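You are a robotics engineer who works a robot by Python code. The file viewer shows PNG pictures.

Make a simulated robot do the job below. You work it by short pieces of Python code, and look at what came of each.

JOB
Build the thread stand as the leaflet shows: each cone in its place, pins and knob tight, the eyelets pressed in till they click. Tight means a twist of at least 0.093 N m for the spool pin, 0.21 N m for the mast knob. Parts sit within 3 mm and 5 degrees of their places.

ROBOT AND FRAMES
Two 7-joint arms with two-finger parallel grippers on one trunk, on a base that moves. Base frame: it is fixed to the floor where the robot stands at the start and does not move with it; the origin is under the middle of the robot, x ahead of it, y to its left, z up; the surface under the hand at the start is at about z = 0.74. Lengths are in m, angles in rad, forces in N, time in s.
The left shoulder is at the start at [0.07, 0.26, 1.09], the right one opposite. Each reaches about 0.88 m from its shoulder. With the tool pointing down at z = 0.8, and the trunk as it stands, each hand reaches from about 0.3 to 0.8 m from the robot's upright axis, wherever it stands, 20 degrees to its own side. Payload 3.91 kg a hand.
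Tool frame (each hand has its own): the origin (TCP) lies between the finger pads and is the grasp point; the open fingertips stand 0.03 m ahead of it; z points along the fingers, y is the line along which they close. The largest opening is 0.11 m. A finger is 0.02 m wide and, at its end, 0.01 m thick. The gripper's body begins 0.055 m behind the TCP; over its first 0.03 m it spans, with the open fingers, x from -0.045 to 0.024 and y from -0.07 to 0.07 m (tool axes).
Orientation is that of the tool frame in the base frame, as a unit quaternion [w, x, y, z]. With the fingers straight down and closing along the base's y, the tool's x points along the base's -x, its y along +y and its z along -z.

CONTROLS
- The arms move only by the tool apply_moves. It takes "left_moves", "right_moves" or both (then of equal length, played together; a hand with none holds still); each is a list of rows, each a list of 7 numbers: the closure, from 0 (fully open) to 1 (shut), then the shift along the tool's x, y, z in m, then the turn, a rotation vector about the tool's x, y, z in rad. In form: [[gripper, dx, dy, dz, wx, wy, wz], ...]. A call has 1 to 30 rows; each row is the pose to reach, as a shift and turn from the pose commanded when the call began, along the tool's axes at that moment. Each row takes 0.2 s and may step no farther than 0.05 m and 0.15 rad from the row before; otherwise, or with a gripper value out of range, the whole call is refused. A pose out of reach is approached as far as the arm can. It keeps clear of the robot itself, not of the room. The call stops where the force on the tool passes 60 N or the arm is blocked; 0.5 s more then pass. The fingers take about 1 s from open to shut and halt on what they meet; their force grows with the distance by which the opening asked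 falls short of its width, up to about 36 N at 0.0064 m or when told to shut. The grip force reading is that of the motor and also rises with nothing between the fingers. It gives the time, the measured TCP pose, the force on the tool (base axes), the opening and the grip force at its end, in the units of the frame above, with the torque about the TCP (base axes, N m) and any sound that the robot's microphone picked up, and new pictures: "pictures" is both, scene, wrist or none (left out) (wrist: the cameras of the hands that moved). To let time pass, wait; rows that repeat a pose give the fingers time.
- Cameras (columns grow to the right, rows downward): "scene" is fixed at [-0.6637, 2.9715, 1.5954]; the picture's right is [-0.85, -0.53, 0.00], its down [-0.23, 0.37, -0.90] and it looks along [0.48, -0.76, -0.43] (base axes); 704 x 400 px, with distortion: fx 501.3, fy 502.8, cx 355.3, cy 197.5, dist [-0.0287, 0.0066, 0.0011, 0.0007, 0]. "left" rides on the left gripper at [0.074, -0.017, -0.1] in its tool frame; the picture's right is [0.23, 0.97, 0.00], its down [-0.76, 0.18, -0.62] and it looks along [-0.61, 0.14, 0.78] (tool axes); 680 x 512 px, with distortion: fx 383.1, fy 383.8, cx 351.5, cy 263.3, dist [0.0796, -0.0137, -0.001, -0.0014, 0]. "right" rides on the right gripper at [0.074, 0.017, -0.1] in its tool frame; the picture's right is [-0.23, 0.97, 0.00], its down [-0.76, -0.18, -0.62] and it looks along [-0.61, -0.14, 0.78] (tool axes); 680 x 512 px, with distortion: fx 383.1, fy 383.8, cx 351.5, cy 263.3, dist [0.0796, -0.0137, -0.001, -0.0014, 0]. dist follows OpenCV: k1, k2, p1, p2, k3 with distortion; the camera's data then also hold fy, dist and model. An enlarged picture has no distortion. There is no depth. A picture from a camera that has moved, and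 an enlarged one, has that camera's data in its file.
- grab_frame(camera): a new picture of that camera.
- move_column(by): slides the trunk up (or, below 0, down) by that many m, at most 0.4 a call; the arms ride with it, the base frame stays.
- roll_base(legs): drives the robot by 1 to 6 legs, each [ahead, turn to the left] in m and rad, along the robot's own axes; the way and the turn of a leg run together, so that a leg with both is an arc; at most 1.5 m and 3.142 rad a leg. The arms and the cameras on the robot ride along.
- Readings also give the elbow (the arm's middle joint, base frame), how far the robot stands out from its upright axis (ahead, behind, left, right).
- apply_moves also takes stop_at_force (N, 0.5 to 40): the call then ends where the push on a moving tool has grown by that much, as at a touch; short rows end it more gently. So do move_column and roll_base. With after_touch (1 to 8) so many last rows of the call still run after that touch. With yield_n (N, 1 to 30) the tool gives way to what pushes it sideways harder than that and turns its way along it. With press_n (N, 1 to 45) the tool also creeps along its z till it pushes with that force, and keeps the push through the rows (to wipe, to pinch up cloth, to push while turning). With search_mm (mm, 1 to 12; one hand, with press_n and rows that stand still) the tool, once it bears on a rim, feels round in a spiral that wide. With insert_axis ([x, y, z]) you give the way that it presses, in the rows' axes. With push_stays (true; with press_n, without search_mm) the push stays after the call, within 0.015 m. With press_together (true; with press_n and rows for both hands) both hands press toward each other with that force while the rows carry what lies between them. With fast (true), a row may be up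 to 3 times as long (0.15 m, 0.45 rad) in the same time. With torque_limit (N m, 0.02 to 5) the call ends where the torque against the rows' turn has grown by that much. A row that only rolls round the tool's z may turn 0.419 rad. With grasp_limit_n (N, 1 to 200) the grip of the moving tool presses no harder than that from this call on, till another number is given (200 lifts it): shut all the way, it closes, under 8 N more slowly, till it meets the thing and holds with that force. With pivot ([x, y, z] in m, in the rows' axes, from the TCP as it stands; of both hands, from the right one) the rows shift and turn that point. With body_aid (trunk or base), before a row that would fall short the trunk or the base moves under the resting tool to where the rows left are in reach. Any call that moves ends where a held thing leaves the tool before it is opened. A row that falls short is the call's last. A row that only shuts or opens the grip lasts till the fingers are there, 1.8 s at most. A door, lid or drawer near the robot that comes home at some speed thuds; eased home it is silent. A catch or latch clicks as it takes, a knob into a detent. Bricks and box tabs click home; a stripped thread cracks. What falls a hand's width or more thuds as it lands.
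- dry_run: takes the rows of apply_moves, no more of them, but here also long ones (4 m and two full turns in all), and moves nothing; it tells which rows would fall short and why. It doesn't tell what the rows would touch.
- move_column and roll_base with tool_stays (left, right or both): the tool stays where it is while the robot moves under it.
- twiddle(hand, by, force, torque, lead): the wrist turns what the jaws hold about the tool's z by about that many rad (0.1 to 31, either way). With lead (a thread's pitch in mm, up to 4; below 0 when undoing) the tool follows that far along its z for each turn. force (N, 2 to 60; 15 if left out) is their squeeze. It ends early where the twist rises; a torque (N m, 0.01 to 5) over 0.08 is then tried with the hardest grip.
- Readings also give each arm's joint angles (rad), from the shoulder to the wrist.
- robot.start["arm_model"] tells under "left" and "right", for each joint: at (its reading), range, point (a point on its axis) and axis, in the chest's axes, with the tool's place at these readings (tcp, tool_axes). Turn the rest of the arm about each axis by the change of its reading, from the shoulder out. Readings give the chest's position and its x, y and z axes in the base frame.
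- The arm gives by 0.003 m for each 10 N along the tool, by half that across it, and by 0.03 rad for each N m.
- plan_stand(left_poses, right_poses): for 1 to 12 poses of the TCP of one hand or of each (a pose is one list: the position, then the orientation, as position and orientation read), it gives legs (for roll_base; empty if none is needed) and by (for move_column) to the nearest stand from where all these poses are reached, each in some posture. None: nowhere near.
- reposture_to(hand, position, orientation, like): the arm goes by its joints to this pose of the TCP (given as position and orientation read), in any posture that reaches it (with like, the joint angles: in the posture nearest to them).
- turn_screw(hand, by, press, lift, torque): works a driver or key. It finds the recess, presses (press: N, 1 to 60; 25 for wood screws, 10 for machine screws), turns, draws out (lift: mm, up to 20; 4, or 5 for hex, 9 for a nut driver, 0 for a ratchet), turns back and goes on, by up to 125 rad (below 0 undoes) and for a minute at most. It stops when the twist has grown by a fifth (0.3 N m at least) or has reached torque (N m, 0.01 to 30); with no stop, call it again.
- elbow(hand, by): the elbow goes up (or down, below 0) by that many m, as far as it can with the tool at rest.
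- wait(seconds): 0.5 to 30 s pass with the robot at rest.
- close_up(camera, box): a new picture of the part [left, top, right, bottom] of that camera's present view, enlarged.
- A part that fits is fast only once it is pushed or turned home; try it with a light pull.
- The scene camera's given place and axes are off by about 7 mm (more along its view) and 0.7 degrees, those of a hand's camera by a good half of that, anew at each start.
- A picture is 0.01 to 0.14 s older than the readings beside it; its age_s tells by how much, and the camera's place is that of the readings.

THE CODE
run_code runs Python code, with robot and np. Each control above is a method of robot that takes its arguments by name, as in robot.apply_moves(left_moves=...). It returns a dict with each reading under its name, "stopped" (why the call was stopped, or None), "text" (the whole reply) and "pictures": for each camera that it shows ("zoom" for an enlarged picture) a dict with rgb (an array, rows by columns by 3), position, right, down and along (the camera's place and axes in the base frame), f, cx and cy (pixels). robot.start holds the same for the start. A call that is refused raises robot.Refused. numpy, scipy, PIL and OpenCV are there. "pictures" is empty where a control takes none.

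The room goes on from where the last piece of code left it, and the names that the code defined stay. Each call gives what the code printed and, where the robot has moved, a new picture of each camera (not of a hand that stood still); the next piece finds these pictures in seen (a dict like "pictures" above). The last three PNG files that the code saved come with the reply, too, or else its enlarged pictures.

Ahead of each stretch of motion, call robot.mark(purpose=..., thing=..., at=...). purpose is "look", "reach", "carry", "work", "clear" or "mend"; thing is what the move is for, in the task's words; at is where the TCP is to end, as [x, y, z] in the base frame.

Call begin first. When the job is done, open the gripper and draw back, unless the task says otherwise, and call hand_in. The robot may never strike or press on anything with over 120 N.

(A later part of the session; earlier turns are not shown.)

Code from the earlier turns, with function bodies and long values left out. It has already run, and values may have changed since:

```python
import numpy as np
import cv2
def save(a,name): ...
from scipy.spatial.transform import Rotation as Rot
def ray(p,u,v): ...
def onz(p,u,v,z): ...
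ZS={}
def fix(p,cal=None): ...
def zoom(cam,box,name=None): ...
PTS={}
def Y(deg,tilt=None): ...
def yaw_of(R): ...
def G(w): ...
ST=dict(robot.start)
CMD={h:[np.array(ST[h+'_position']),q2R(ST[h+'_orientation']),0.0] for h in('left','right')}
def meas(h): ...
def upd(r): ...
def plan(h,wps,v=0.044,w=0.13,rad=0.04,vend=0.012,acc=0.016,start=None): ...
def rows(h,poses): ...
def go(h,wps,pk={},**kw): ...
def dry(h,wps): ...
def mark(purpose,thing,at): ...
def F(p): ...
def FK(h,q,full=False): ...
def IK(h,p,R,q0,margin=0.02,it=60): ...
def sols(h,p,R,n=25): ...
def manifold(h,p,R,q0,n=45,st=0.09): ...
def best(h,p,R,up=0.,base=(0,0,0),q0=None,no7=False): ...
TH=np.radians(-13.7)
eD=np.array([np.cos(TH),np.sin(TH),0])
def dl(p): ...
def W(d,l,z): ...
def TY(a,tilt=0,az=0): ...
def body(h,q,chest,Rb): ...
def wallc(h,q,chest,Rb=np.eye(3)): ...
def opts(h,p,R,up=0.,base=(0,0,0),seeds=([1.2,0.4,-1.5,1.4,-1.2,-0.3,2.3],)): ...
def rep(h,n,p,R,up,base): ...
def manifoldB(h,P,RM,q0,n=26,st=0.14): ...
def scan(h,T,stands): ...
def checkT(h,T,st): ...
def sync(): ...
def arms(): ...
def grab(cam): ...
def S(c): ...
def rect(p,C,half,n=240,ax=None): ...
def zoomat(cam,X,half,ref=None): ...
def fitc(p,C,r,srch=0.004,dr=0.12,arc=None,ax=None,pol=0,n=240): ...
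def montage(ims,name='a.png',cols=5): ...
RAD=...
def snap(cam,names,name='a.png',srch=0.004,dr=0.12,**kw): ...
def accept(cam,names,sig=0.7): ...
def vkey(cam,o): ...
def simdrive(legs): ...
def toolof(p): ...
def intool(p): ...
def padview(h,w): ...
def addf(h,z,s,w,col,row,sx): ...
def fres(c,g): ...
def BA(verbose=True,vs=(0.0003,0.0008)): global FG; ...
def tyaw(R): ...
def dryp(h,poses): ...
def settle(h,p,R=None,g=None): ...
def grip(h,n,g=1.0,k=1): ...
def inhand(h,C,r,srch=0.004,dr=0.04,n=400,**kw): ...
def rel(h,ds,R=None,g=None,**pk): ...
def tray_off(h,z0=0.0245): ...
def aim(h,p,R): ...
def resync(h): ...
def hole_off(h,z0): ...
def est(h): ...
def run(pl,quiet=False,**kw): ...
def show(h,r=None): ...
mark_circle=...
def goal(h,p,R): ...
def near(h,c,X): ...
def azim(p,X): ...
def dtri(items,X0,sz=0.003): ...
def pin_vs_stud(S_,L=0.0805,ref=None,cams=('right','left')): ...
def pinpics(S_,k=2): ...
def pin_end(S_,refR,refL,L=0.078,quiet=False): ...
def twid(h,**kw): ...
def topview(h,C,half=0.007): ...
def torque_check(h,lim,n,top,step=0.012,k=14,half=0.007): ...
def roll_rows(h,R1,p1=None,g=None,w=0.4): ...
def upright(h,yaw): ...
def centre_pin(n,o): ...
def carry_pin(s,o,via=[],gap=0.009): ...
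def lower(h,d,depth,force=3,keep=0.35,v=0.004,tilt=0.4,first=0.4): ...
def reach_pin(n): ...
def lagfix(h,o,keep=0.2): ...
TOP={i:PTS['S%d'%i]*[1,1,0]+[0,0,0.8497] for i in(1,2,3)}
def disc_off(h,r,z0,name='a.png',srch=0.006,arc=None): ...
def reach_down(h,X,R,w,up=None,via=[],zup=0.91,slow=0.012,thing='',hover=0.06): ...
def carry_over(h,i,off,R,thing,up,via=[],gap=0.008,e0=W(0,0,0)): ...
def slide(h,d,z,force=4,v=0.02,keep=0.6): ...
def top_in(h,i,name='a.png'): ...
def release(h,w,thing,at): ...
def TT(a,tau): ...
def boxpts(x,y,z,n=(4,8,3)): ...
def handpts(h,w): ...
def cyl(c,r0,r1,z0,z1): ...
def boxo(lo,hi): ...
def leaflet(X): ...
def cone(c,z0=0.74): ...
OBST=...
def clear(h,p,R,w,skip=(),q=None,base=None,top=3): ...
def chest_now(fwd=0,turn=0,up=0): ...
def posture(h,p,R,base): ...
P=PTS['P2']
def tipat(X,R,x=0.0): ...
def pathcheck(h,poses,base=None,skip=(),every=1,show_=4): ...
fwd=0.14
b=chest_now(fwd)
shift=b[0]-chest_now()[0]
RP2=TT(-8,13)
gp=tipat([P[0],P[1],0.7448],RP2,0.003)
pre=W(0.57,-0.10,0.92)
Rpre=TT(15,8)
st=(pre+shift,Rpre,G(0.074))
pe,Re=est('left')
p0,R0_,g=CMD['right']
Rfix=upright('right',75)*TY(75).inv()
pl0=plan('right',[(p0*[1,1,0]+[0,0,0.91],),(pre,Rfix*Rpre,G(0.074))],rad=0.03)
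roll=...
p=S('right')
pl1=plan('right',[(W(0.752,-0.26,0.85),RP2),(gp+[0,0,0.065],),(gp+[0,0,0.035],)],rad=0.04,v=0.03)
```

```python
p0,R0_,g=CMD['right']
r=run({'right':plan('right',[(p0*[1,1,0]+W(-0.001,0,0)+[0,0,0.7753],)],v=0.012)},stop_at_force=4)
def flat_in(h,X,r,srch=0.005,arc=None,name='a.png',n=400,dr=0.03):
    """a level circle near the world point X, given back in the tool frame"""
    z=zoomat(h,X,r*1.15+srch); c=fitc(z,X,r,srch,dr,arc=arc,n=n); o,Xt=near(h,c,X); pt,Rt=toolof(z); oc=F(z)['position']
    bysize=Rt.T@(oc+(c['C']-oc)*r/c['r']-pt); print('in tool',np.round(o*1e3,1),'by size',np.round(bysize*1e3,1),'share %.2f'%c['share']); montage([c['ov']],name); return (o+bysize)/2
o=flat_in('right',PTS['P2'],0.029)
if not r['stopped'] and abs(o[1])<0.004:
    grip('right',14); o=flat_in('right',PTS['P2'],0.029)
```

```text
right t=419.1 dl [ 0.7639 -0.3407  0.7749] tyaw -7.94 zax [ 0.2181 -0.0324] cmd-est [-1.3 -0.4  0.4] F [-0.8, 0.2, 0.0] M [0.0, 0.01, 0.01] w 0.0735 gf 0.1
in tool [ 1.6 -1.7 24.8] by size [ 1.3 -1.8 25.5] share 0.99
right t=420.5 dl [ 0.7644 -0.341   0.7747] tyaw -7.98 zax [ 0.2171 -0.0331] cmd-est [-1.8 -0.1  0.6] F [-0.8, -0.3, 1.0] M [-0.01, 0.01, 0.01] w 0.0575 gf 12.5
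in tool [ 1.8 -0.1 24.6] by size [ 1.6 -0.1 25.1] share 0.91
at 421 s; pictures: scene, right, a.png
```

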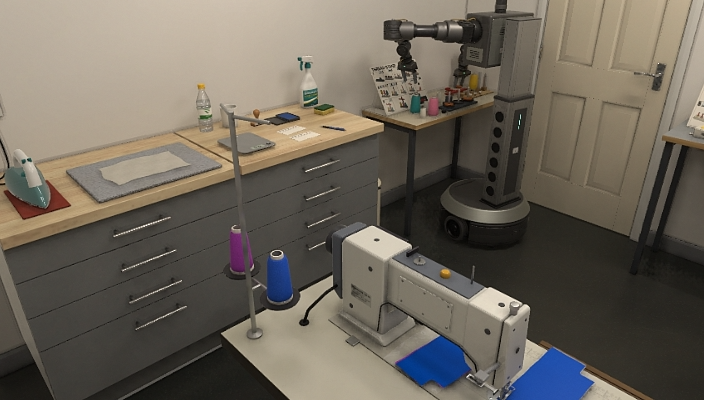

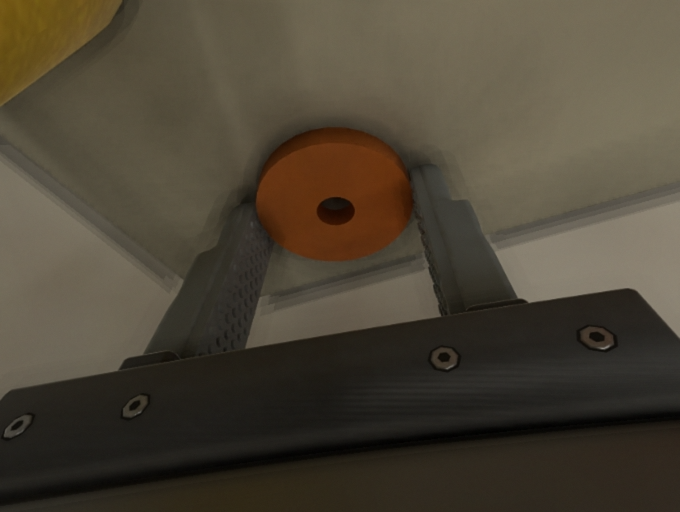

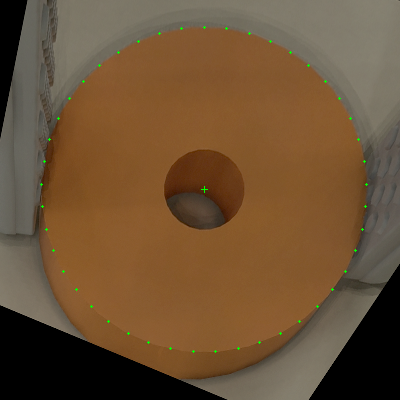

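```python
Rrel=TY(-8).inv()*est('right')[1]           # the hand's lean against the level pad
Rrel=Rot.from_euler('z',-(tyaw(est('right')[1])+8),degrees=True)*est('right')[1]; Rrel=TY(-8).inv()*Rrel
off=o*[1,0,1]+est('right')[1].inv().apply([0,0,-0.0095]); print(off)
p0=CMD['right'][0]; Rp=TY(50)*Rrel
pl=plan('right',[(p0+[0,0,0.07],),(W(0.745,-0.22,0.87),TY(0)*Rrel),(W(0.615,0.045,0.925),Rp)],rad=0.04,v=0.04)
if pathcheck('right',pl,skip=('table',),every=2)>12 and dryp('right',pl):
    mark('carry','orange pad',TOP[2]+[0,0,0.04]); run({'right':pl})
    roll([[-0.14,0]]); show('right'); arms()
    ax=(Rrel.inv().apply([-1.,0,0]),np.array([0,1.,0]))
    z=intool(zoomat('right',o,0.04,intool(grab('right')))); c=fitc(z,o,0.029,0.004,0.03,ax=ax,n=400); print(c['C'],c['r'],c['share']); montage([c['ov']],'a.png')
```

```text
[0.0038 0.     0.0341]
min joint margin 0.46 [(22, 'back', 'body', [0.76, -0.34, 0.8]), (28, 'rwall', 'elbow', [0.76, -0.31, 0.85]), (30, 'yel', 'cam', [0.76, -0.34, 0.8]), (57, 'M1', 'cam', [0.76, -0.34, 0.8])]
right every row is in reach
right t=423.9 dl [0.618  0.0446 0.9228] tyaw 49.76 zax [0.1413 0.1657] cmd-est [-3.   0.4  2.2] F [-0.2, 0.0, 0.7] M [0.03, 0.01, 0.0] w 0.0575 gf 12.8
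base [0.012  0.1736 0.    ] -9.161016025719848 None
right t=425.6 dl [0.4777 0.0674 0.9232] tyaw 49.82 zax [0.1435 0.1665] cmd-est [0. 0. 0.] F [0.2, 0.3, -0.4] M [-0.01, 0.0, 0.01] w 0.0575 gf 12.3
left q [1.735, 1.197, -1.941, 2.239, -1.042, 0.047, 1.18] elbow dl [0.3391 0.7315 1.251 ] tcp dl [0.451  0.4423 0.9521]
right q [1.616, 0.197, -1.845, 1.848, -1.124, -0.154, 2.164] elbow dl [ 0.4045 -0.1991  1.2455] tcp dl [0.4777 0.0683 0.9225]
chest [0.051, 0.169, 1.2371] base [0.0528, 0.1658, -0.399] out [0.531, 0.284, 0.676, 0.369]
[ 0.0018 -0.0001  0.0248] 0.028902539918584092 0.8777777777777778
at 426 s; pictures: scene, right, left, a.png
```

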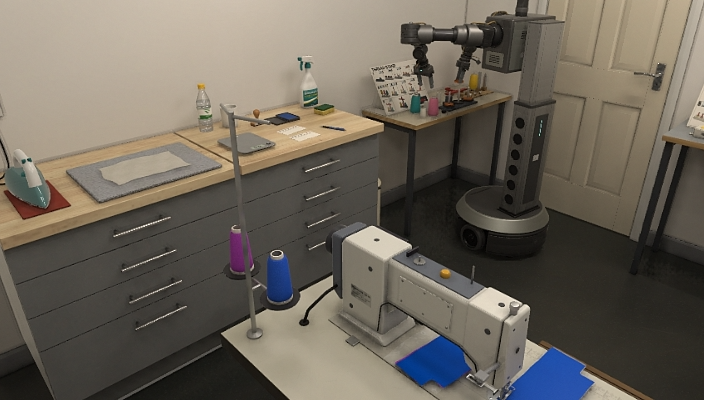

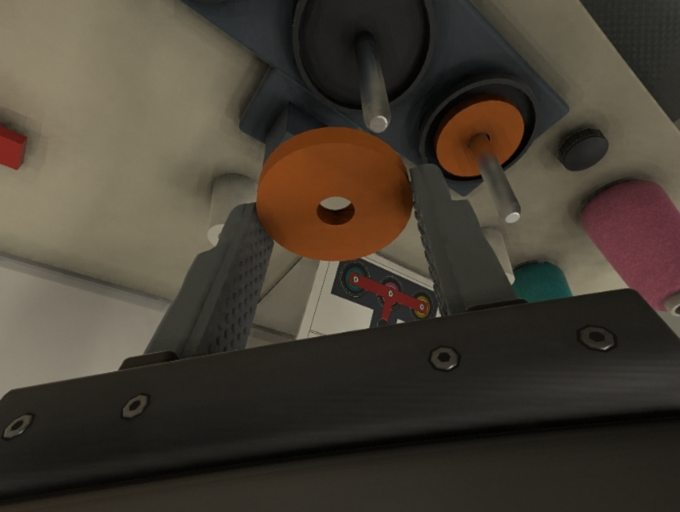

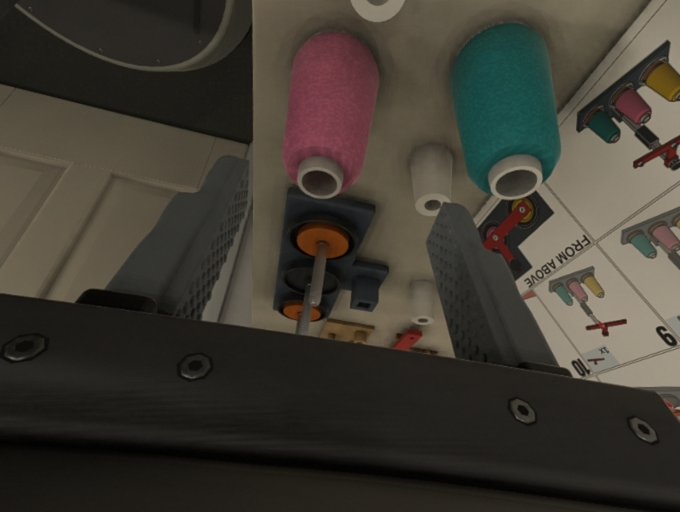

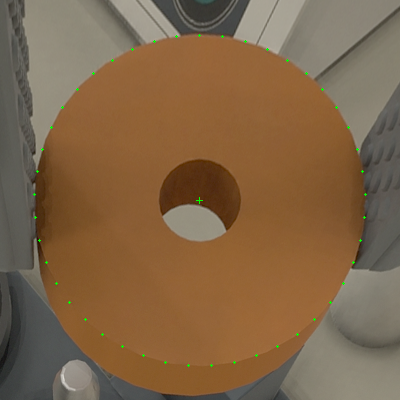

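```python
for i in(1,2,3): PTS['top%d'%i]=TOP[i].copy(); RAD['top%d'%i]=0.0039
snap('right',['top1','top2','pink'],'a.png',srch=0.004,dr=0.05); accept('right',['top1','top2'])
snap('left',['top1','pink','teal','H2','H3'],'b.png',srch=0.004,dr=0.05)
Rc=Rp*est('right')[1].inv()*CMD['right'][1]
hov=TOP[2]+[0,0,0.004]-Rp.apply(off)
pl=plan('right',[(hov+[0,0,0.02],Rc),(hov,)],rad=0.02,v=0.02)
pathcheck('right',pl+plan('right',[(hov-[0,0,0.085],)],start=pl[-1]),skip=())
mark('carry','orange pad',hov); run({'right':pl}); pe,Re=est('right'); d=TOP[2]-pe-Re.apply(off); print(dl(d)*1e3)
zz=zoomat('right',TOP[2],0.012); back=mark_circle(zz,TOP[2],0.0039,'c.png',k=2,half=150)
```

```text
right top1 dl [0.4642 0.1835 0.8497] diff mm [0.   0.38] r 3.93 rms 0.03 share 0.83
right top2 dl [0.4636 0.083  0.8497] diff mm [-0.09 -0.05] r 3.96 rms 0.04 share 0.61
left top1 dl [0.465  0.182  0.8497] diff mm [ 0.82 -1.13] r 3.92 rms 0.04 share 0.70
left pink dl [0.4441 0.3664 0.8559] diff mm [0.58 0.12] r 13.41 rms 0.02 share 0.84
left teal dl [0.5537 0.3994 0.8558] diff mm [0.49 0.05] r 13.43 rms 0.02 share 0.93
left H2 dl [0.5452 0.3047 0.7959] diff mm [0.61 0.38] r 14.69 rms 0.02 share 0.77
left H3 dl [0.6264 0.0759 0.7959] diff mm [0.28 1.88] r 14.67 rms 0.03 share 1.00
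min joint margin 0.45 [(-6, 'pin2', 'finger', [0.46, 0.08, 0.8]), (31, 'table', 'finger', [0.46, 0.08, 0.8]), (32, 'pin3', 'body', [0.46, 0.08, 0.8]), (41, 'socket', 'finger', [0.46, 0.08, 0.8])]
right t=426.7 dl [0.4635 0.0804 0.8881] tyaw 49.85 zax [0.141  0.1665] cmd-est [-2.3 -0.2 -0.3] F [-0.1, 0.4, -0.4] M [-0.03, -0.02, 0.0] w 0.0575 gf 12.6
[-2.1954 -0.2048 -4.2914]
at 427 s; pictures: scene, right, a.png, b.png, c.png
```

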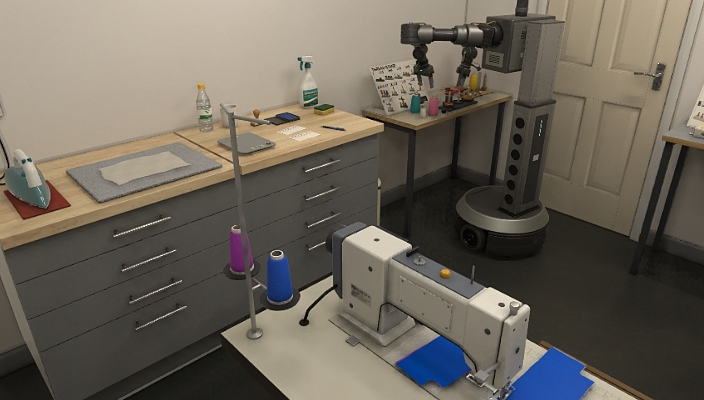

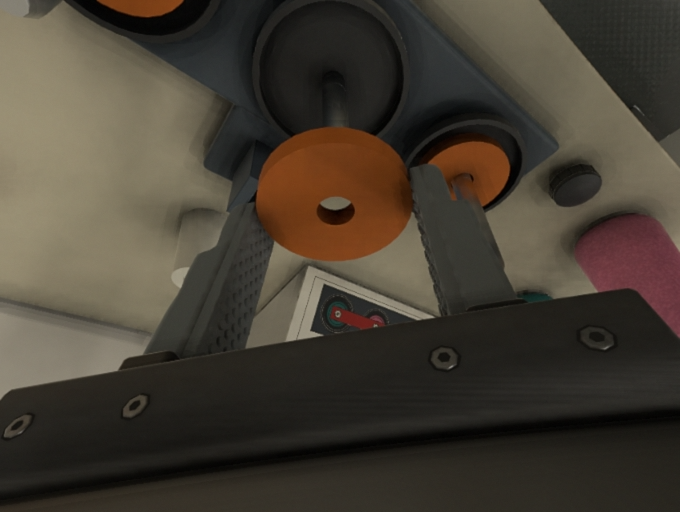

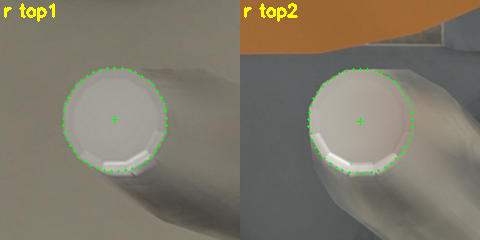

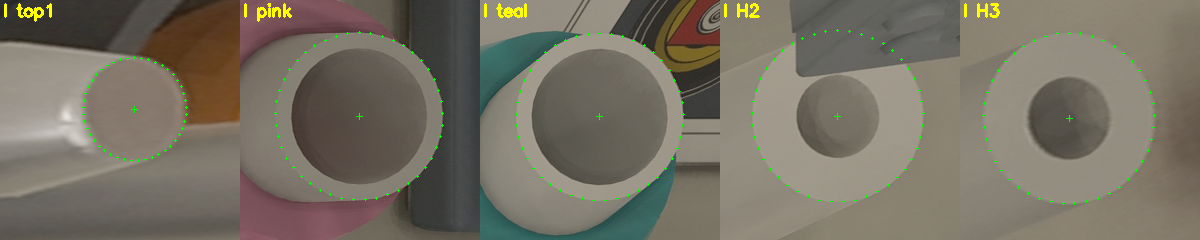

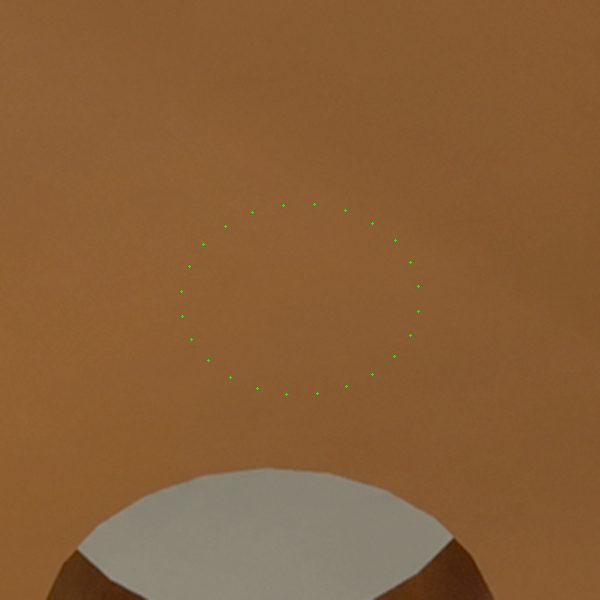

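```python
accept('left',['pink','teal','H2','H3'])
mark('carry','orange pad',est('right')[0]*[1,1,0]+[0,0,0.804])
r=slide('right',d,0.8042,keep=0.6,force=7)
```

```text
right t=430.4 dl [0.4616 0.0802 0.804 ] tyaw 49.86 zax [0.1391 0.1676] cmd-est [-1.7 -0.1  0. ] F [-1.2, 2.4, 2.6] M [0.12, 0.01, -0.02] w 0.0575 gf 12.5
at 430 s; pictures: scene, right
```

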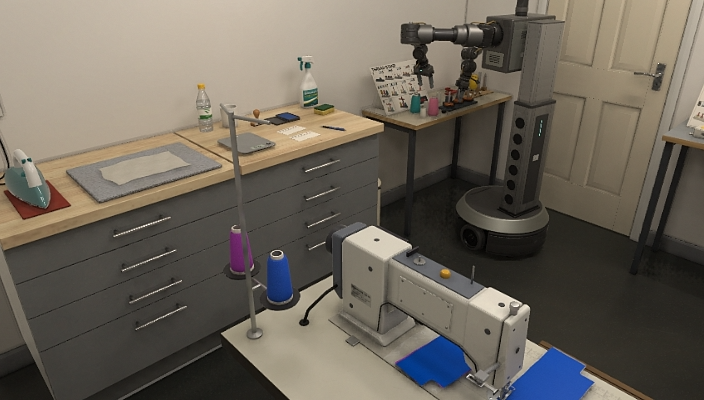

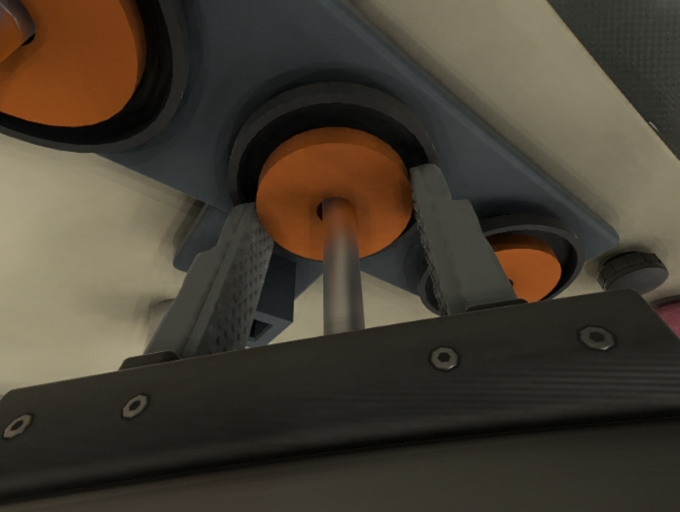

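```python
def pathcheck(h,poses,base=None,skip=(),every=1,show_=4,w=None):
    base=base or chest_now(); worst={}; mm=9
    for p,R,g in poses[::-1][::every][::-1]:
        q,m=posture(h,p,R,base); mm=min(mm,m)
        for d,n,part in clear(h,p,R,w if (w is not None and g>0.95) else 0.11*(1-g),skip,q,base,20):
            if n not in worst or d<worst[n][0]: worst[n]=(d,n,part,np.round(dl(p),2).tolist())
    print(h,'min joint margin %.2f'%mm,sorted(worst.values())[:show_]); return min(v[0] for v in worst.values())
def orient(h,R): return R*est(h)[1].inv()*CMD[h][1]
def reach_plan(h,X,R,w,up=None,via=[],zup=0.91,slow=0.014):
    p0,R0_,g=CMD[h]; X=np.array(X,float)
    wps=([(p0*[1,1,0]+[0,0,up],)] if up else [])+via+[(X*[1,1,0]+[0,0,zup],orient(h,R),G(w)),(X+[0,0,0.02],)]
    pl=plan(h,wps,rad=0.04,vend=0.03); return pl+plan(h,[(X,)],v=slow,start=pl[-1])
release('right',0.072,'orange pad',CMD['right'][0]+[0,0,0.11])
gH=lambda n:PTS[n]*[1,1,0]+[0,0,0.808]
plR=reach_plan('right',gH('H3'),TY(60),0.052,up=0.915,zup=0.90)
plL=reach_plan('left',gH('H2'),TY(-80),0.052,zup=0.92)
a=pathcheck('right',plR,skip=('H3','pin2'),every=2); b=pathcheck('left',plL,skip=('H2',),every=2)
if min(a,b)>8 and dryp('right',plR) and dryp('left',plL):
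    mark('reach','cone holder',gH('H3')); run({'left':plL,'right':plR})
    oR=flat_in('right',PTS['H3'],0.0147,name='a.png'); oL=flat_in('left',PTS['H2'],0.0147,name='b.png')
```

```text
right min joint margin 0.05 [(17, 'socket', 'finger', [0.46, 0.08, 0.83]), (38, 'table', 'finger', [0.63, 0.07, 0.81]), (40, 'pin3', 'body', [0.46, 0.08, 0.83]), (59, 'leaflet', 'body', [0.63, 0.07, 0.81])]
left min joint margin 0.34 [(35, 'pink', 'body', [0.54, 0.3, 0.81]), (38, 'table', 'finger', [0.54, 0.3, 0.81]), (45, 'teal', 'body', [0.54, 0.3, 0.81]), (49, 'leaflet', 'finger', [0.54, 0.3, 0.81])]
right every row is in reach
left every row is in reach
left t=433.8 dl [0.5444 0.3028 0.8053] tyaw -80.10 zax [-0.0001  0.0019] cmd-est [0.2 1.5 2.7] F [0.3, 0.2, -0.7] M [0.0, 0.02, 0.02] w 0.0517 gf 0.1
right t=433.8 dl [0.6269 0.075  0.8063] tyaw 60.43 zax [ 0.0034 -0.0018] cmd-est [-0.8 -1.1  1.7] F [-0.9, 0.1, -0.3] M [0.01, 0.01, -0.01] w 0.0524 gf 0.1
in tool [ 1.2 -0.3 10.3] by size [ 1.3 -0.3 10.3] share 0.94
in tool [ 1.3 -0.3  9.5] by size [ 0.6 -0.2 10.6] share 0.94
at 434 s; pictures: scene, right, left, a.png, b.png
```

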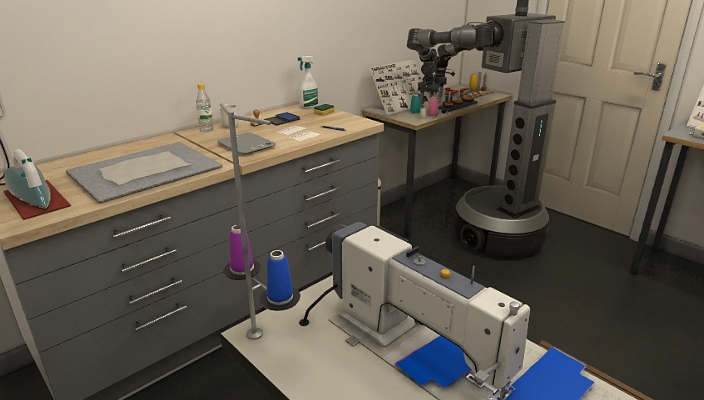

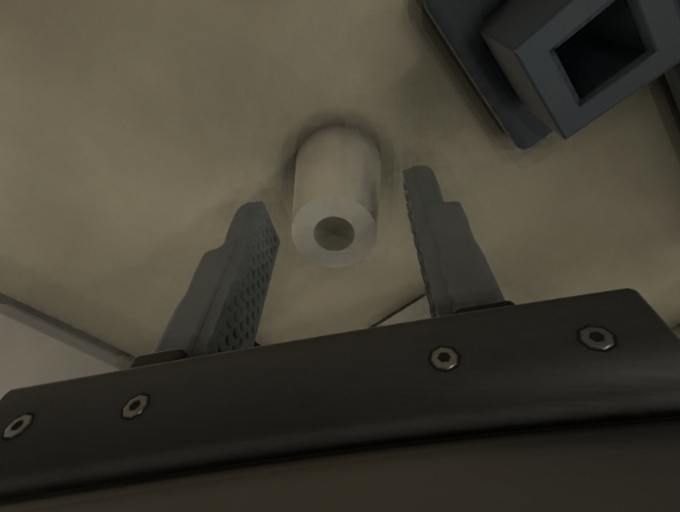

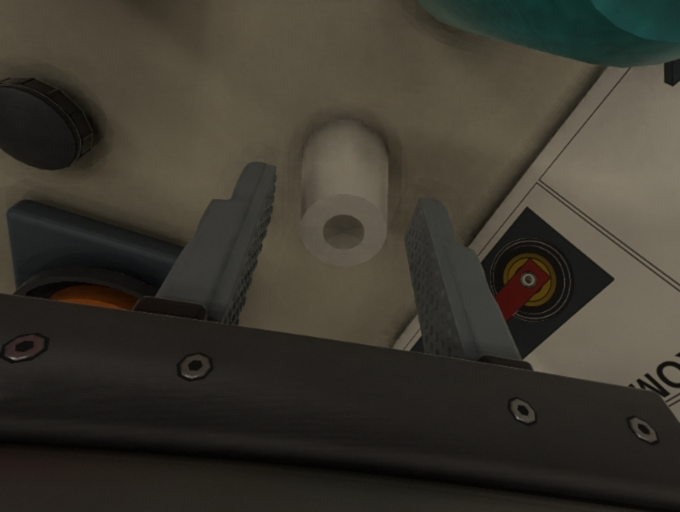

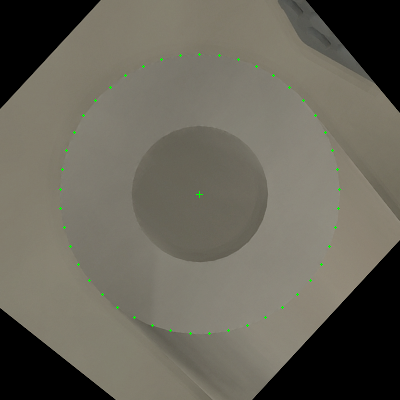

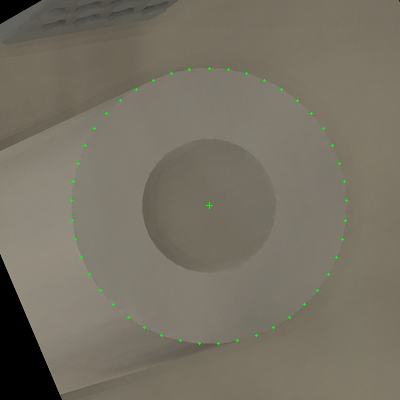

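```python
zsock3=zoom('right',[480,0,680,150])
run({h:[(CMD[h][0],CMD[h][1],1.0)] for h in CMD},grasp_limit_n=20)
oR=flat_in('right',PTS['H3'],0.0147,name='a.png'); oL=flat_in('left',PTS['H2'],0.0147,name='b.png')
offR=oR+[0,0,0.0558]; offL=oL+[0,0,0.0558]
d=carry_over('right',3,offR,orient('right',TY(60)),'cone holder',0.93,gap=0.006)
def holder_check(h,o,r=0.0147,r2=0.0197,H=0.0558,name='a.png'):
    c=inhand(h,o,r,srch=0.003); c2=inhand(h,o+[0,0,H],r2,srch=0.004,arc=(115,245) if h=='right' else (115,245),dr=0.04)
    print('top',np.round(c['C']*1e3,1),'r %.2f'%(c['r']*1e3),'bottom',np.round(c2['C']*1e3,1),'r %.2f share %.2f'%(c2['r']*1e3,c2['share'])); montage([c['ov'],c2['ov']],name); return c['C'],c2['C']
holder_check('right',oR); holder_check('left',oL,name='b.png')
```

```text
left t=435.3 dl [0.5452 0.3041 0.8068] tyaw -80.08 zax [-0.0015  0.0005] cmd-est [-0.6  0.2  1.2] F [-1.1, -0.1, -0.2] M [0.01, 0.04, 0.0] w 0.0302 gf 17.4
right t=435.3 dl [0.6279 0.0757 0.8051] tyaw 60.43 zax [ 0.0027 -0.0032] cmd-est [-1.8 -1.7  2.9] F [-0.4, -0.6, -0.7] M [0.01, -0.01, 0.0] w 0.0316 gf 17.1
in tool [2.3 0.1 9. ] by size [ 1.8 -0.   9.6] share 0.90
in tool [ 0.2 -0.1 10.9] by size [ 0.3 -0.1 10.8] share 0.83
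right every row is in reach
right t=437.7 dl [ 0.4663 -0.0163  0.9208] tyaw 59.97 zax [ 0.     -0.0015] cmd-est [-2.1  0.9  0. ] F [-0.3, -0.3, -1.0] M [-0.02, 0.02, 0.04] w 0.0312 gf 21.4
pin - part mm [-2.   1.2 -6. ]
top [2.1 0.1 9.3] r 14.65 bottom [ 1.6  0.1 65.1] r 19.46 share 1.00
top [ 0.2 -0.  10.8] r 14.72 bottom [-0.2  0.1 66.6] r 19.41 share 0.89
at 438 s; pictures: scene, right, left, a.png, b.png
```

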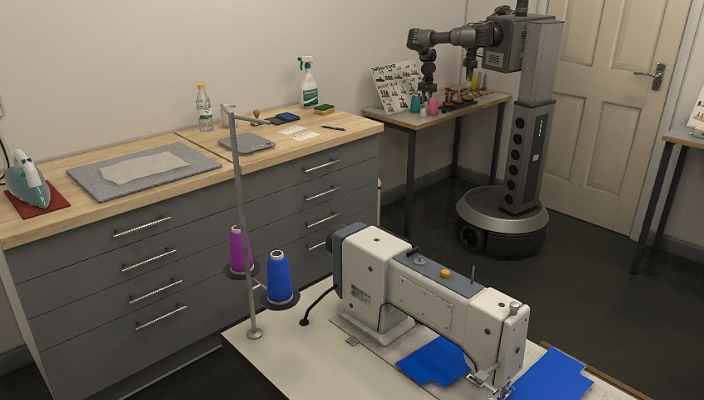

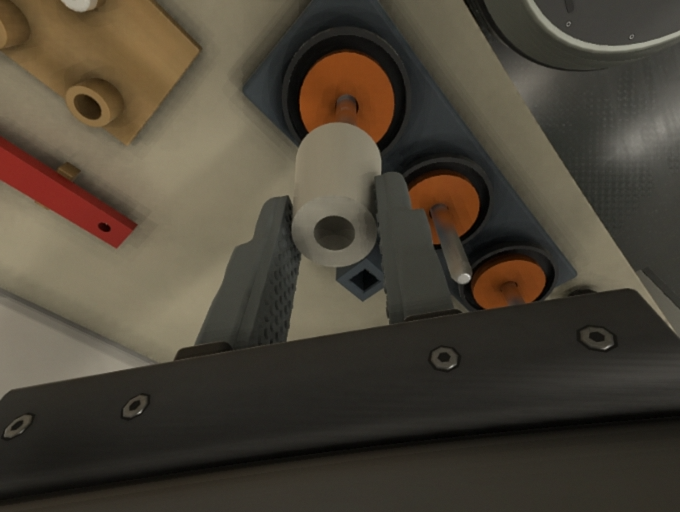

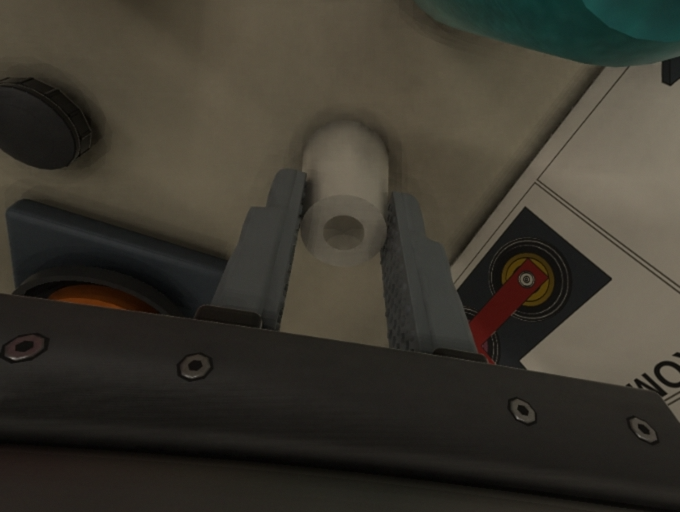

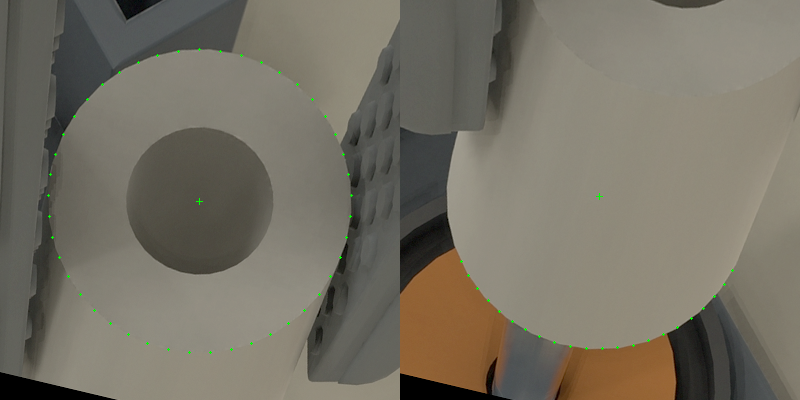

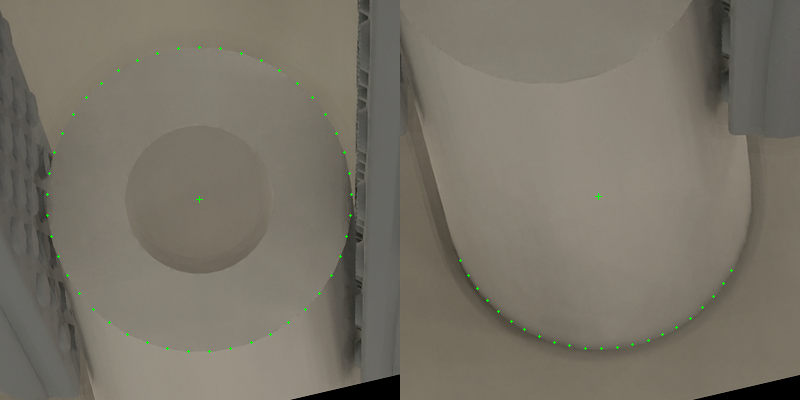

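```python
mark('carry','cone holder',TOP[3]*[1,1,0]+[0,0,0.84])
r=slide('right',d,0.837,keep=0.6,force=7)
```

```text
right t=441.8 dl [ 0.4643 -0.0156  0.8396] tyaw 59.97 zax [-0.0003 -0.0029] cmd-est [0. 0. 0.] F [-1.4, 0.3, 0.7] M [0.01, 0.02, 0.0] w 0.0312 gf 21.6
    stopped in row 5 (right hand): the force on the tool changed by as much as was asked; the commanded pose now lies on the row's line, as far along as the tool got
at 442 s; pictures: scene, right
```

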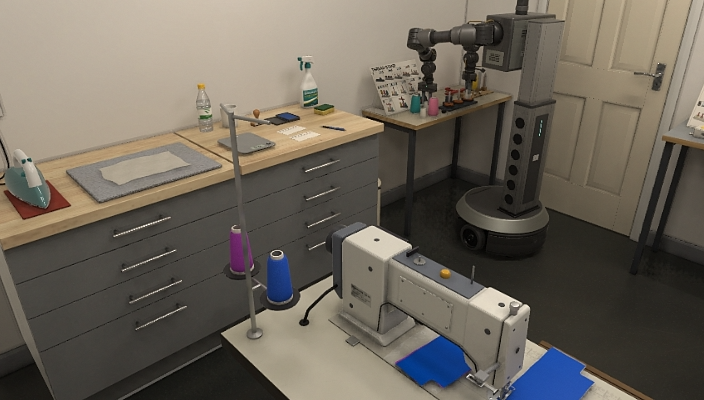

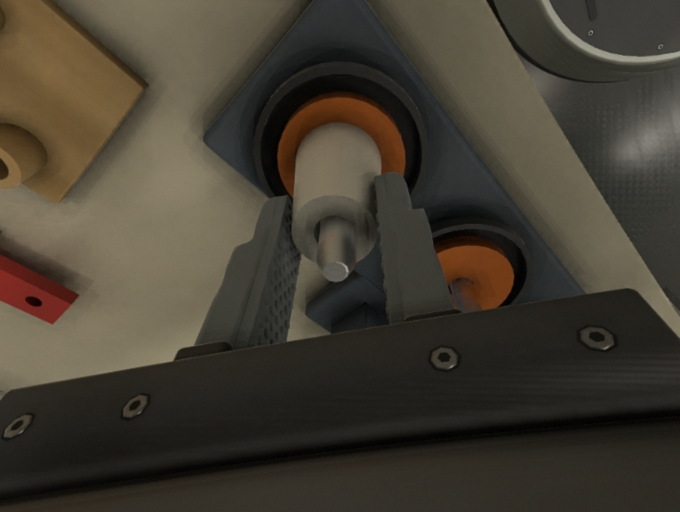

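```python
def on_d(p,u,v,d0):
    o,d=ray(F(p),u,v); return dl(o+d*(d0-o@eD)/(d@eD))
for n,u,v in[('N3 top',570,266),('M1 top',725,80),('M1 block top',690,402),('M2 stud',835,89),('M2 tenon top',831,121),('M2 shoulder',826,165),('M2 block top',803,372)]:
    print(n,on_d(ZS['c'],(u+.5)/2-.5,(v+.5)/2-.5,0.5785))
for n,u,v in[('cone shoulder',640,122),('cone bottom',620,505)]: print(n,on_d(ZS['a'],u/2,v/2,0.5533))
print('cone widths',[(b-a)/2/ZS['a']['f']*((PTS['teal']-F(ZS['a'])['position'])@F(ZS['a'])['along']) for a,b in[(543,731),(504,735)]])
zm=zoom('scene',[462,66,498,100]); save(cv2.resize(zm['rgb'],None,fx=2,fy=2,interpolation=cv2.INTER_CUBIC),'a.png')
```

```text
N3 top [ 0.5785 -0.2308  0.8334]
M1 top [ 0.5785 -0.316   0.8856]
M1 block top [ 0.5785 -0.3161  0.7721]
M2 stud [ 0.5785 -0.3878  0.8724]
M2 tenon top [ 0.5785 -0.3875  0.8611]
M2 shoulder [ 0.5785 -0.3876  0.8456]
M2 block top [ 0.5785 -0.388   0.7713]
cone shoulder [0.5533 0.3978 0.8468]
cone bottom [0.5533 0.3972 0.7392]
cone widths [np.float64(0.051361201309660015), np.float64(0.06310871011984821)]
at 442 s; pictures: a.png
```

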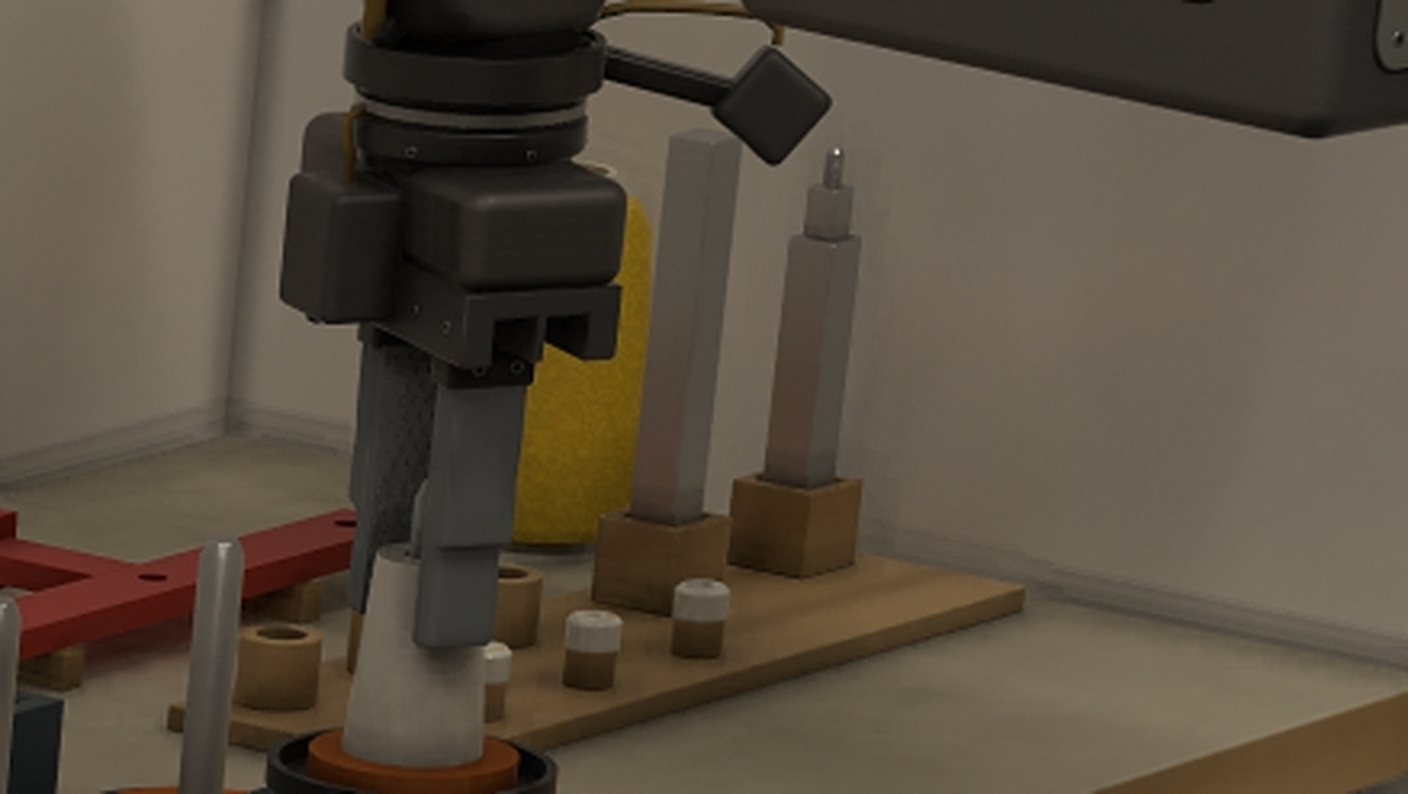

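```python
def handpts(h,w):
    s=1 if h=='right' else -1; P=[boxpts((-.025,.025),(-.07,.07),(-.055,-.112),(5,14,5)),boxpts((-.046,-.025),(-.04,.04),(-.057,-.115),(3,8,4))]
    for k in(1,-1):
        P+=[boxpts((-.01,.01),(k*w/2,k*(w/2+.01)),(.03,.002),(3,2,4)),boxpts((-.011,.011),(k*w/2,k*(w/2+.017)),(.002,-.055),(3,2,6))]
    nm=['body']*(len(P[0])+len(P[1]))+['finger']*sum(len(p) for p in P[2:]); P=np.vstack(P); r=np.zeros(len(P))
    ex=[([.083,.019*s,-.111],.021,'cam'),([.05,.012*s,-.13],.008,'cam'),([0,0,-.135],.042,'flange'),([0,0,-.19],.062,'wrist')]
    return np.vstack([P,[e[0] for e in ex]]),np.concatenate([r,[e[1] for e in ex]]),np.array(nm+[e[2] for e in ex])
OBST['M1']=boxo((.569,-.326,.74),(.589,-.306,.886)); OBST['M2']=boxo((.569,-.397,.74),(.589,-.378,.873))
for n in('H1','H2','H3'): OBST.pop(n,None)
def search(h,X,w,skip,As,Ts,bases,lift=0.0,n=8):
    out=[]
    for bk in bases:
        b=chest_now(*bk)
        for a in As:
            for t in Ts:
                R=TT(a,t); p=X-R.apply([0,0,0.018]); c=clear(h,p,R,w,skip)
                if c[0][0]<5: continue
                q,m=posture(h,p,R,b)
                if q is None or m<0.08: continue
                c=clear(h,p,R,w,skip,q,b,2)
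                if lift:
                    q2,m2=posture(h,p+[0,0,lift],R,b)
                    if q2 is None: continue
                    m=min(m,m2); c=sorted(c+clear(h,p+[0,0,lift],R,w,skip,q2,b,1))[:2]
                out.append((min(c[0][0],m*150),bk,a,t,round(m,2),c))
    for o in sorted(out,key=lambda o:-o[0])[:n]: print(o[1:])
print('yellow'); search('right',PTS['yel']*[1,1,0]+[0,0,0.833],0.072,('yel',),(-60,-45,-30,0,30,45,60,75,90,105,120,135,150,180),(-40,-30,-20,-10,0,15,25,35),[(0,0,0),(0.06,0,0)],lift=0.03)
print('M1'); search('right',W(.5785,-.316,.868),0.036,('M1','yel'),(0,90,180,-90),(-35,-25,-15,0,15,25),[(0,0,0)],lift=0.04)
OB1=OBST.pop('M1')
print('M2'); search('right',W(.5785,-.3875,.83),0.036,('M2','yel'),(0,90,180,-90),(-45,-35,-25,-15,0,15,25,35),[(0,0,0),(0,0,0.08),(-0.04,0,0)],lift=0.04)
OBST['M1']=OB1
```

```text
yellow
((0, 0, 0), -45, 15, np.float64(0.18), [(18, 'M2', 'finger'), (21, 'rwall', 'body')])
((0.06, 0, 0), -45, 15, np.float64(0.35), [(18, 'M2', 'finger'), (18, 'rwall', 'elbow')])
((0, 0, 0), 135, -20, np.float64(0.45), [(15, 'M1', 'body'), (15, 'M2', 'finger')])
((0.06, 0, 0), -60, 15, np.float64(0.21), [(15, 'M2', 'finger'), (18, 'M2', 'finger')])
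((0.06, 0, 0), 105, -20, np.float64(0.32), [(15, 'M1', 'body'), (16, 'rwall', 'cam')])
((0, 0, 0), 150, -20, np.float64(0.49), [(14, 'rwall', 'body'), (14, 'rwall', 'body')])
((0, 0, 0), -30, 25, np.float64(0.5), [(13, 'M1', 'cam'), (16, 'M2', 'body')])
((0, 0, 0), -60, 25, np.float64(0.38), [(12, 'M2', 'finger'), (17, 'M2', 'finger')])
M1
((0, 0, 0), -90, 15, np.float64(0.26), [(50, 'M2', 'finger'), (56, 'M2', 'finger')])
((0, 0, 0), -90, 0, np.float64(0.25), [(53, 'M2', 'finger'), (53, 'rwall', 'elbow')])
((0, 0, 0), 90, -15, np.float64(0.25), [(50, 'M2', 'finger'), (56, 'M2', 'finger')])
((0, 0, 0), -90, 25, np.float64(0.2), [(48, 'M2', 'finger'), (56, 'M2', 'finger')])
((0, 0, 0), 0, 0, np.float64(0.31), [(29, 'M2', 'finger'), (41, 'M2', 'finger')])
((0, 0, 0), 180, 0, np.float64(0.3), [(29, 'M2', 'finger'), (41, 'M2', 'finger')])
((0, 0, 0), 90, -25, np.float64(0.19), [(48, 'M2', 'finger'), (56, 'M2', 'finger')])
((0, 0, 0), 90, 0, np.float64(0.32), [(27, 'rwall', 'cam'), (27, 'rwall', 'cam')])
M2
((-0.04, 0, 0), -90, 35, np.float64(0.26), [(44, 'rwall', 'finger'), (44, 'rwall', 'finger')])
((0, 0, 0.08), -90, 35, np.float64(0.25), [(44, 'rwall', 'finger'), (44, 'rwall', 'finger')])
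((0, 0, 0), -90, 25, np.float64(0.23), [(45, 'rwall', 'finger'), (45, 'rwall', 'finger')])
((0, 0, 0.08), 90, -35, np.float64(0.23), [(44, 'rwall', 'finger'), (44, 'rwall', 'finger')])
((0, 0, 0), -90, 35, np.float64(0.2), [(44, 'rwall', 'finger'), (44, 'rwall', 'finger')])
((0, 0, 0), 90, -35, np.float64(0.19), [(44, 'rwall', 'finger'), (44, 'rwall', 'finger')])
((0, 0, 0), -90, 15, np.float64(0.17), [(34, 'rwall', 'body'), (34, 'rwall', 'body')])
((0, 0, 0.08), -90, 25, np.float64(0.16), [(45, 'rwall', 'finger'), (45, 'rwall', 'finger')])
at 442 s; pictures: none, as the robot has not moved
```

```python
release('right',0.046,'cone holder',CMD['right'][0]+[0,0,0.08])
p0=CMD['right'][0]
plR=plan('right',[(p0*[1,1,0]+[0,0,0.915],),(W(0.60,-0.22,0.95),orient('right',TT(-25,15)),G(0.072))],rad=0.035)
Rl=TY(-70); p0=CMD['left'][0]; hov=TOP[2]+[0,0,0.006]-Rl.apply(offL)
plL=plan('left',[(p0*[1,1,0]+[0,0,0.945],),(hov+[0,0,0.03],orient('left',Rl)),(hov,)],rad=0.03,v=0.036)
a=pathcheck('right',plR,skip=('pin3',),every=2); b=pathcheck('left',plL,skip=(),every=2,w=0.031); print(len(plR),len(plL))
if min(a,b)>8 and dryp('right',plR) and dryp('left',plL):
    mark('carry','cone holder',hov); run({'left':plL,'right':plR}); arms()
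    t,bt=holder_check('left',oL,r2=0.0194); pe,Re=est('left'); d=TOP[2]-pe-Re.apply(offL); print(dl(d)*1e3)
```

```text
right min joint margin 0.26 [(53, 'M1', 'finger', [0.6, -0.22, 0.95]), (53, 'rwall', 'elbow', [0.6, -0.22, 0.95]), (74, 'pin2', 'finger', [0.47, -0.02, 0.9]), (115, 'socket', 'finger', [0.47, -0.02, 0.9])]
left min joint margin 0.30 [(43, 'pin2', 'finger', [0.46, 0.08, 0.92]), (47, 'pink', 'body', [0.54, 0.3, 0.83]), (53, 'teal', 'finger', [0.54, 0.3, 0.83]), (59, 'table', 'finger', [0.54, 0.3, 0.83])]
16 13
right every row is in reach
left every row is in reach
left t=446.7 dl [0.4662 0.0809 0.9226] tyaw -69.95 zax [ 0.0021 -0.    ] cmd-est [-2.3  2.  -0.3] F [0.7, 0.0, -0.3] M [-0.02, 0.01, 0.0] w 0.0302 gf 17.6
right t=446.7 dl [ 0.6011 -0.2196  0.951 ] tyaw -25.23 zax [ 0.2377 -0.11  ] cmd-est [-1.1 -0.4 -1. ] F [-0.5, -0.5, -0.2] M [-0.03, -0.02, 0.02] w 0.0726 gf 0.1
left q [1.681, -0.086, -1.951, 1.616, -1.18, 0.091, 2.21] elbow dl [0.4804 0.2998 1.2752] tcp dl [0.4651 0.0821 0.9214]
right q [1.656, 0.538, -1.883, 1.4, -1.206, -0.122, 2.717] elbow dl [ 0.3445 -0.315   1.2665] tcp dl [ 0.6013 -0.2197  0.9509]
chest [0.0533, 0.1669, 1.243] base [0.053, 0.1657, -0.399] out [0.676, 0.284, 0.323, 0.508]
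top [ 0.2 -0.1 10.8] r 14.72 bottom [-0.2  0.  66.6] r 19.57 share 1.00
[-2.4293  2.0113 -6.3204]
at 447 s; pictures: scene, right, left, a.png
```

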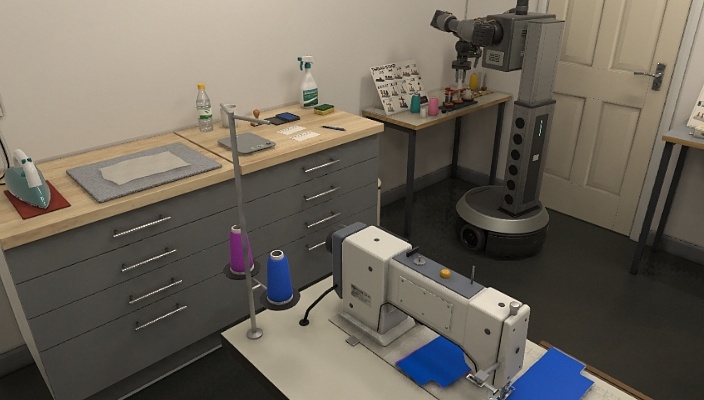

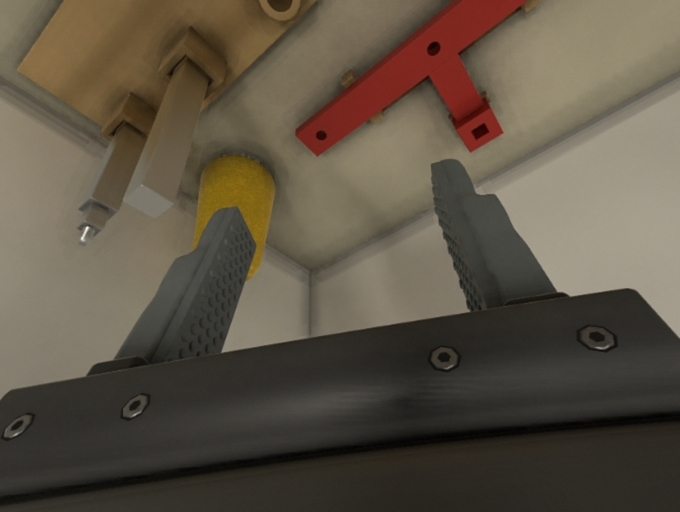

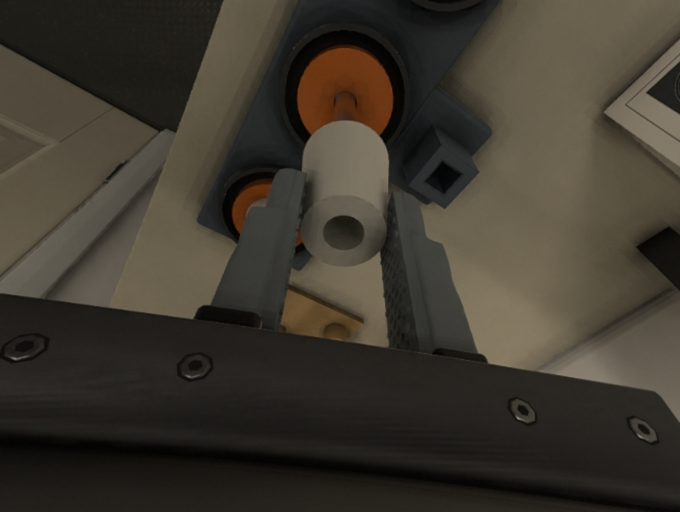

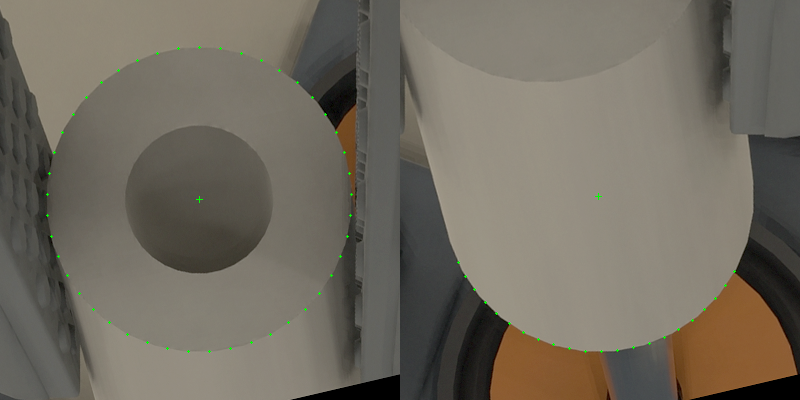

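```python
zM=zoom('right',[50,120,200,255],'a.png'); zsock4=zoom('left',[385,110,495,215],'b.png'); zA=zoom('right',[440,85,530,160])
snap('right',['A2','A3'],'c.png'); accept('right',['A2','A3'])
mark('carry','cone holder',TOP[2]*[1,1,0]+[0,0,0.842])
r=slide('left',d*0.85,0.838,keep=0.6,force=7)
```

```text
right A2 dl [ 0.6644 -0.177   0.7618] diff mm [-0.56 -0.54] r 4.37 rms 0.02 share 0.99
right A3 dl [ 0.6641 -0.2769  0.7617] diff mm [-0.42 -0.68] r 4.37 rms 0.03 share 0.92
left t=450.8 dl [0.4645 0.0818 0.8405] tyaw -70.03 zax [0.001  0.0015] cmd-est [0. 0. 0.] F [-0.8, 0.7, 0.6] M [0.02, 0.06, 0.0] w 0.0302 gf 17.3
    stopped in row 5 (left hand): the force on the tool changed by as much as was asked; the commanded pose now lies on the row's line, as far along as the tool got
at 451 s; pictures: scene, left, a.png, b.png, c.png
```

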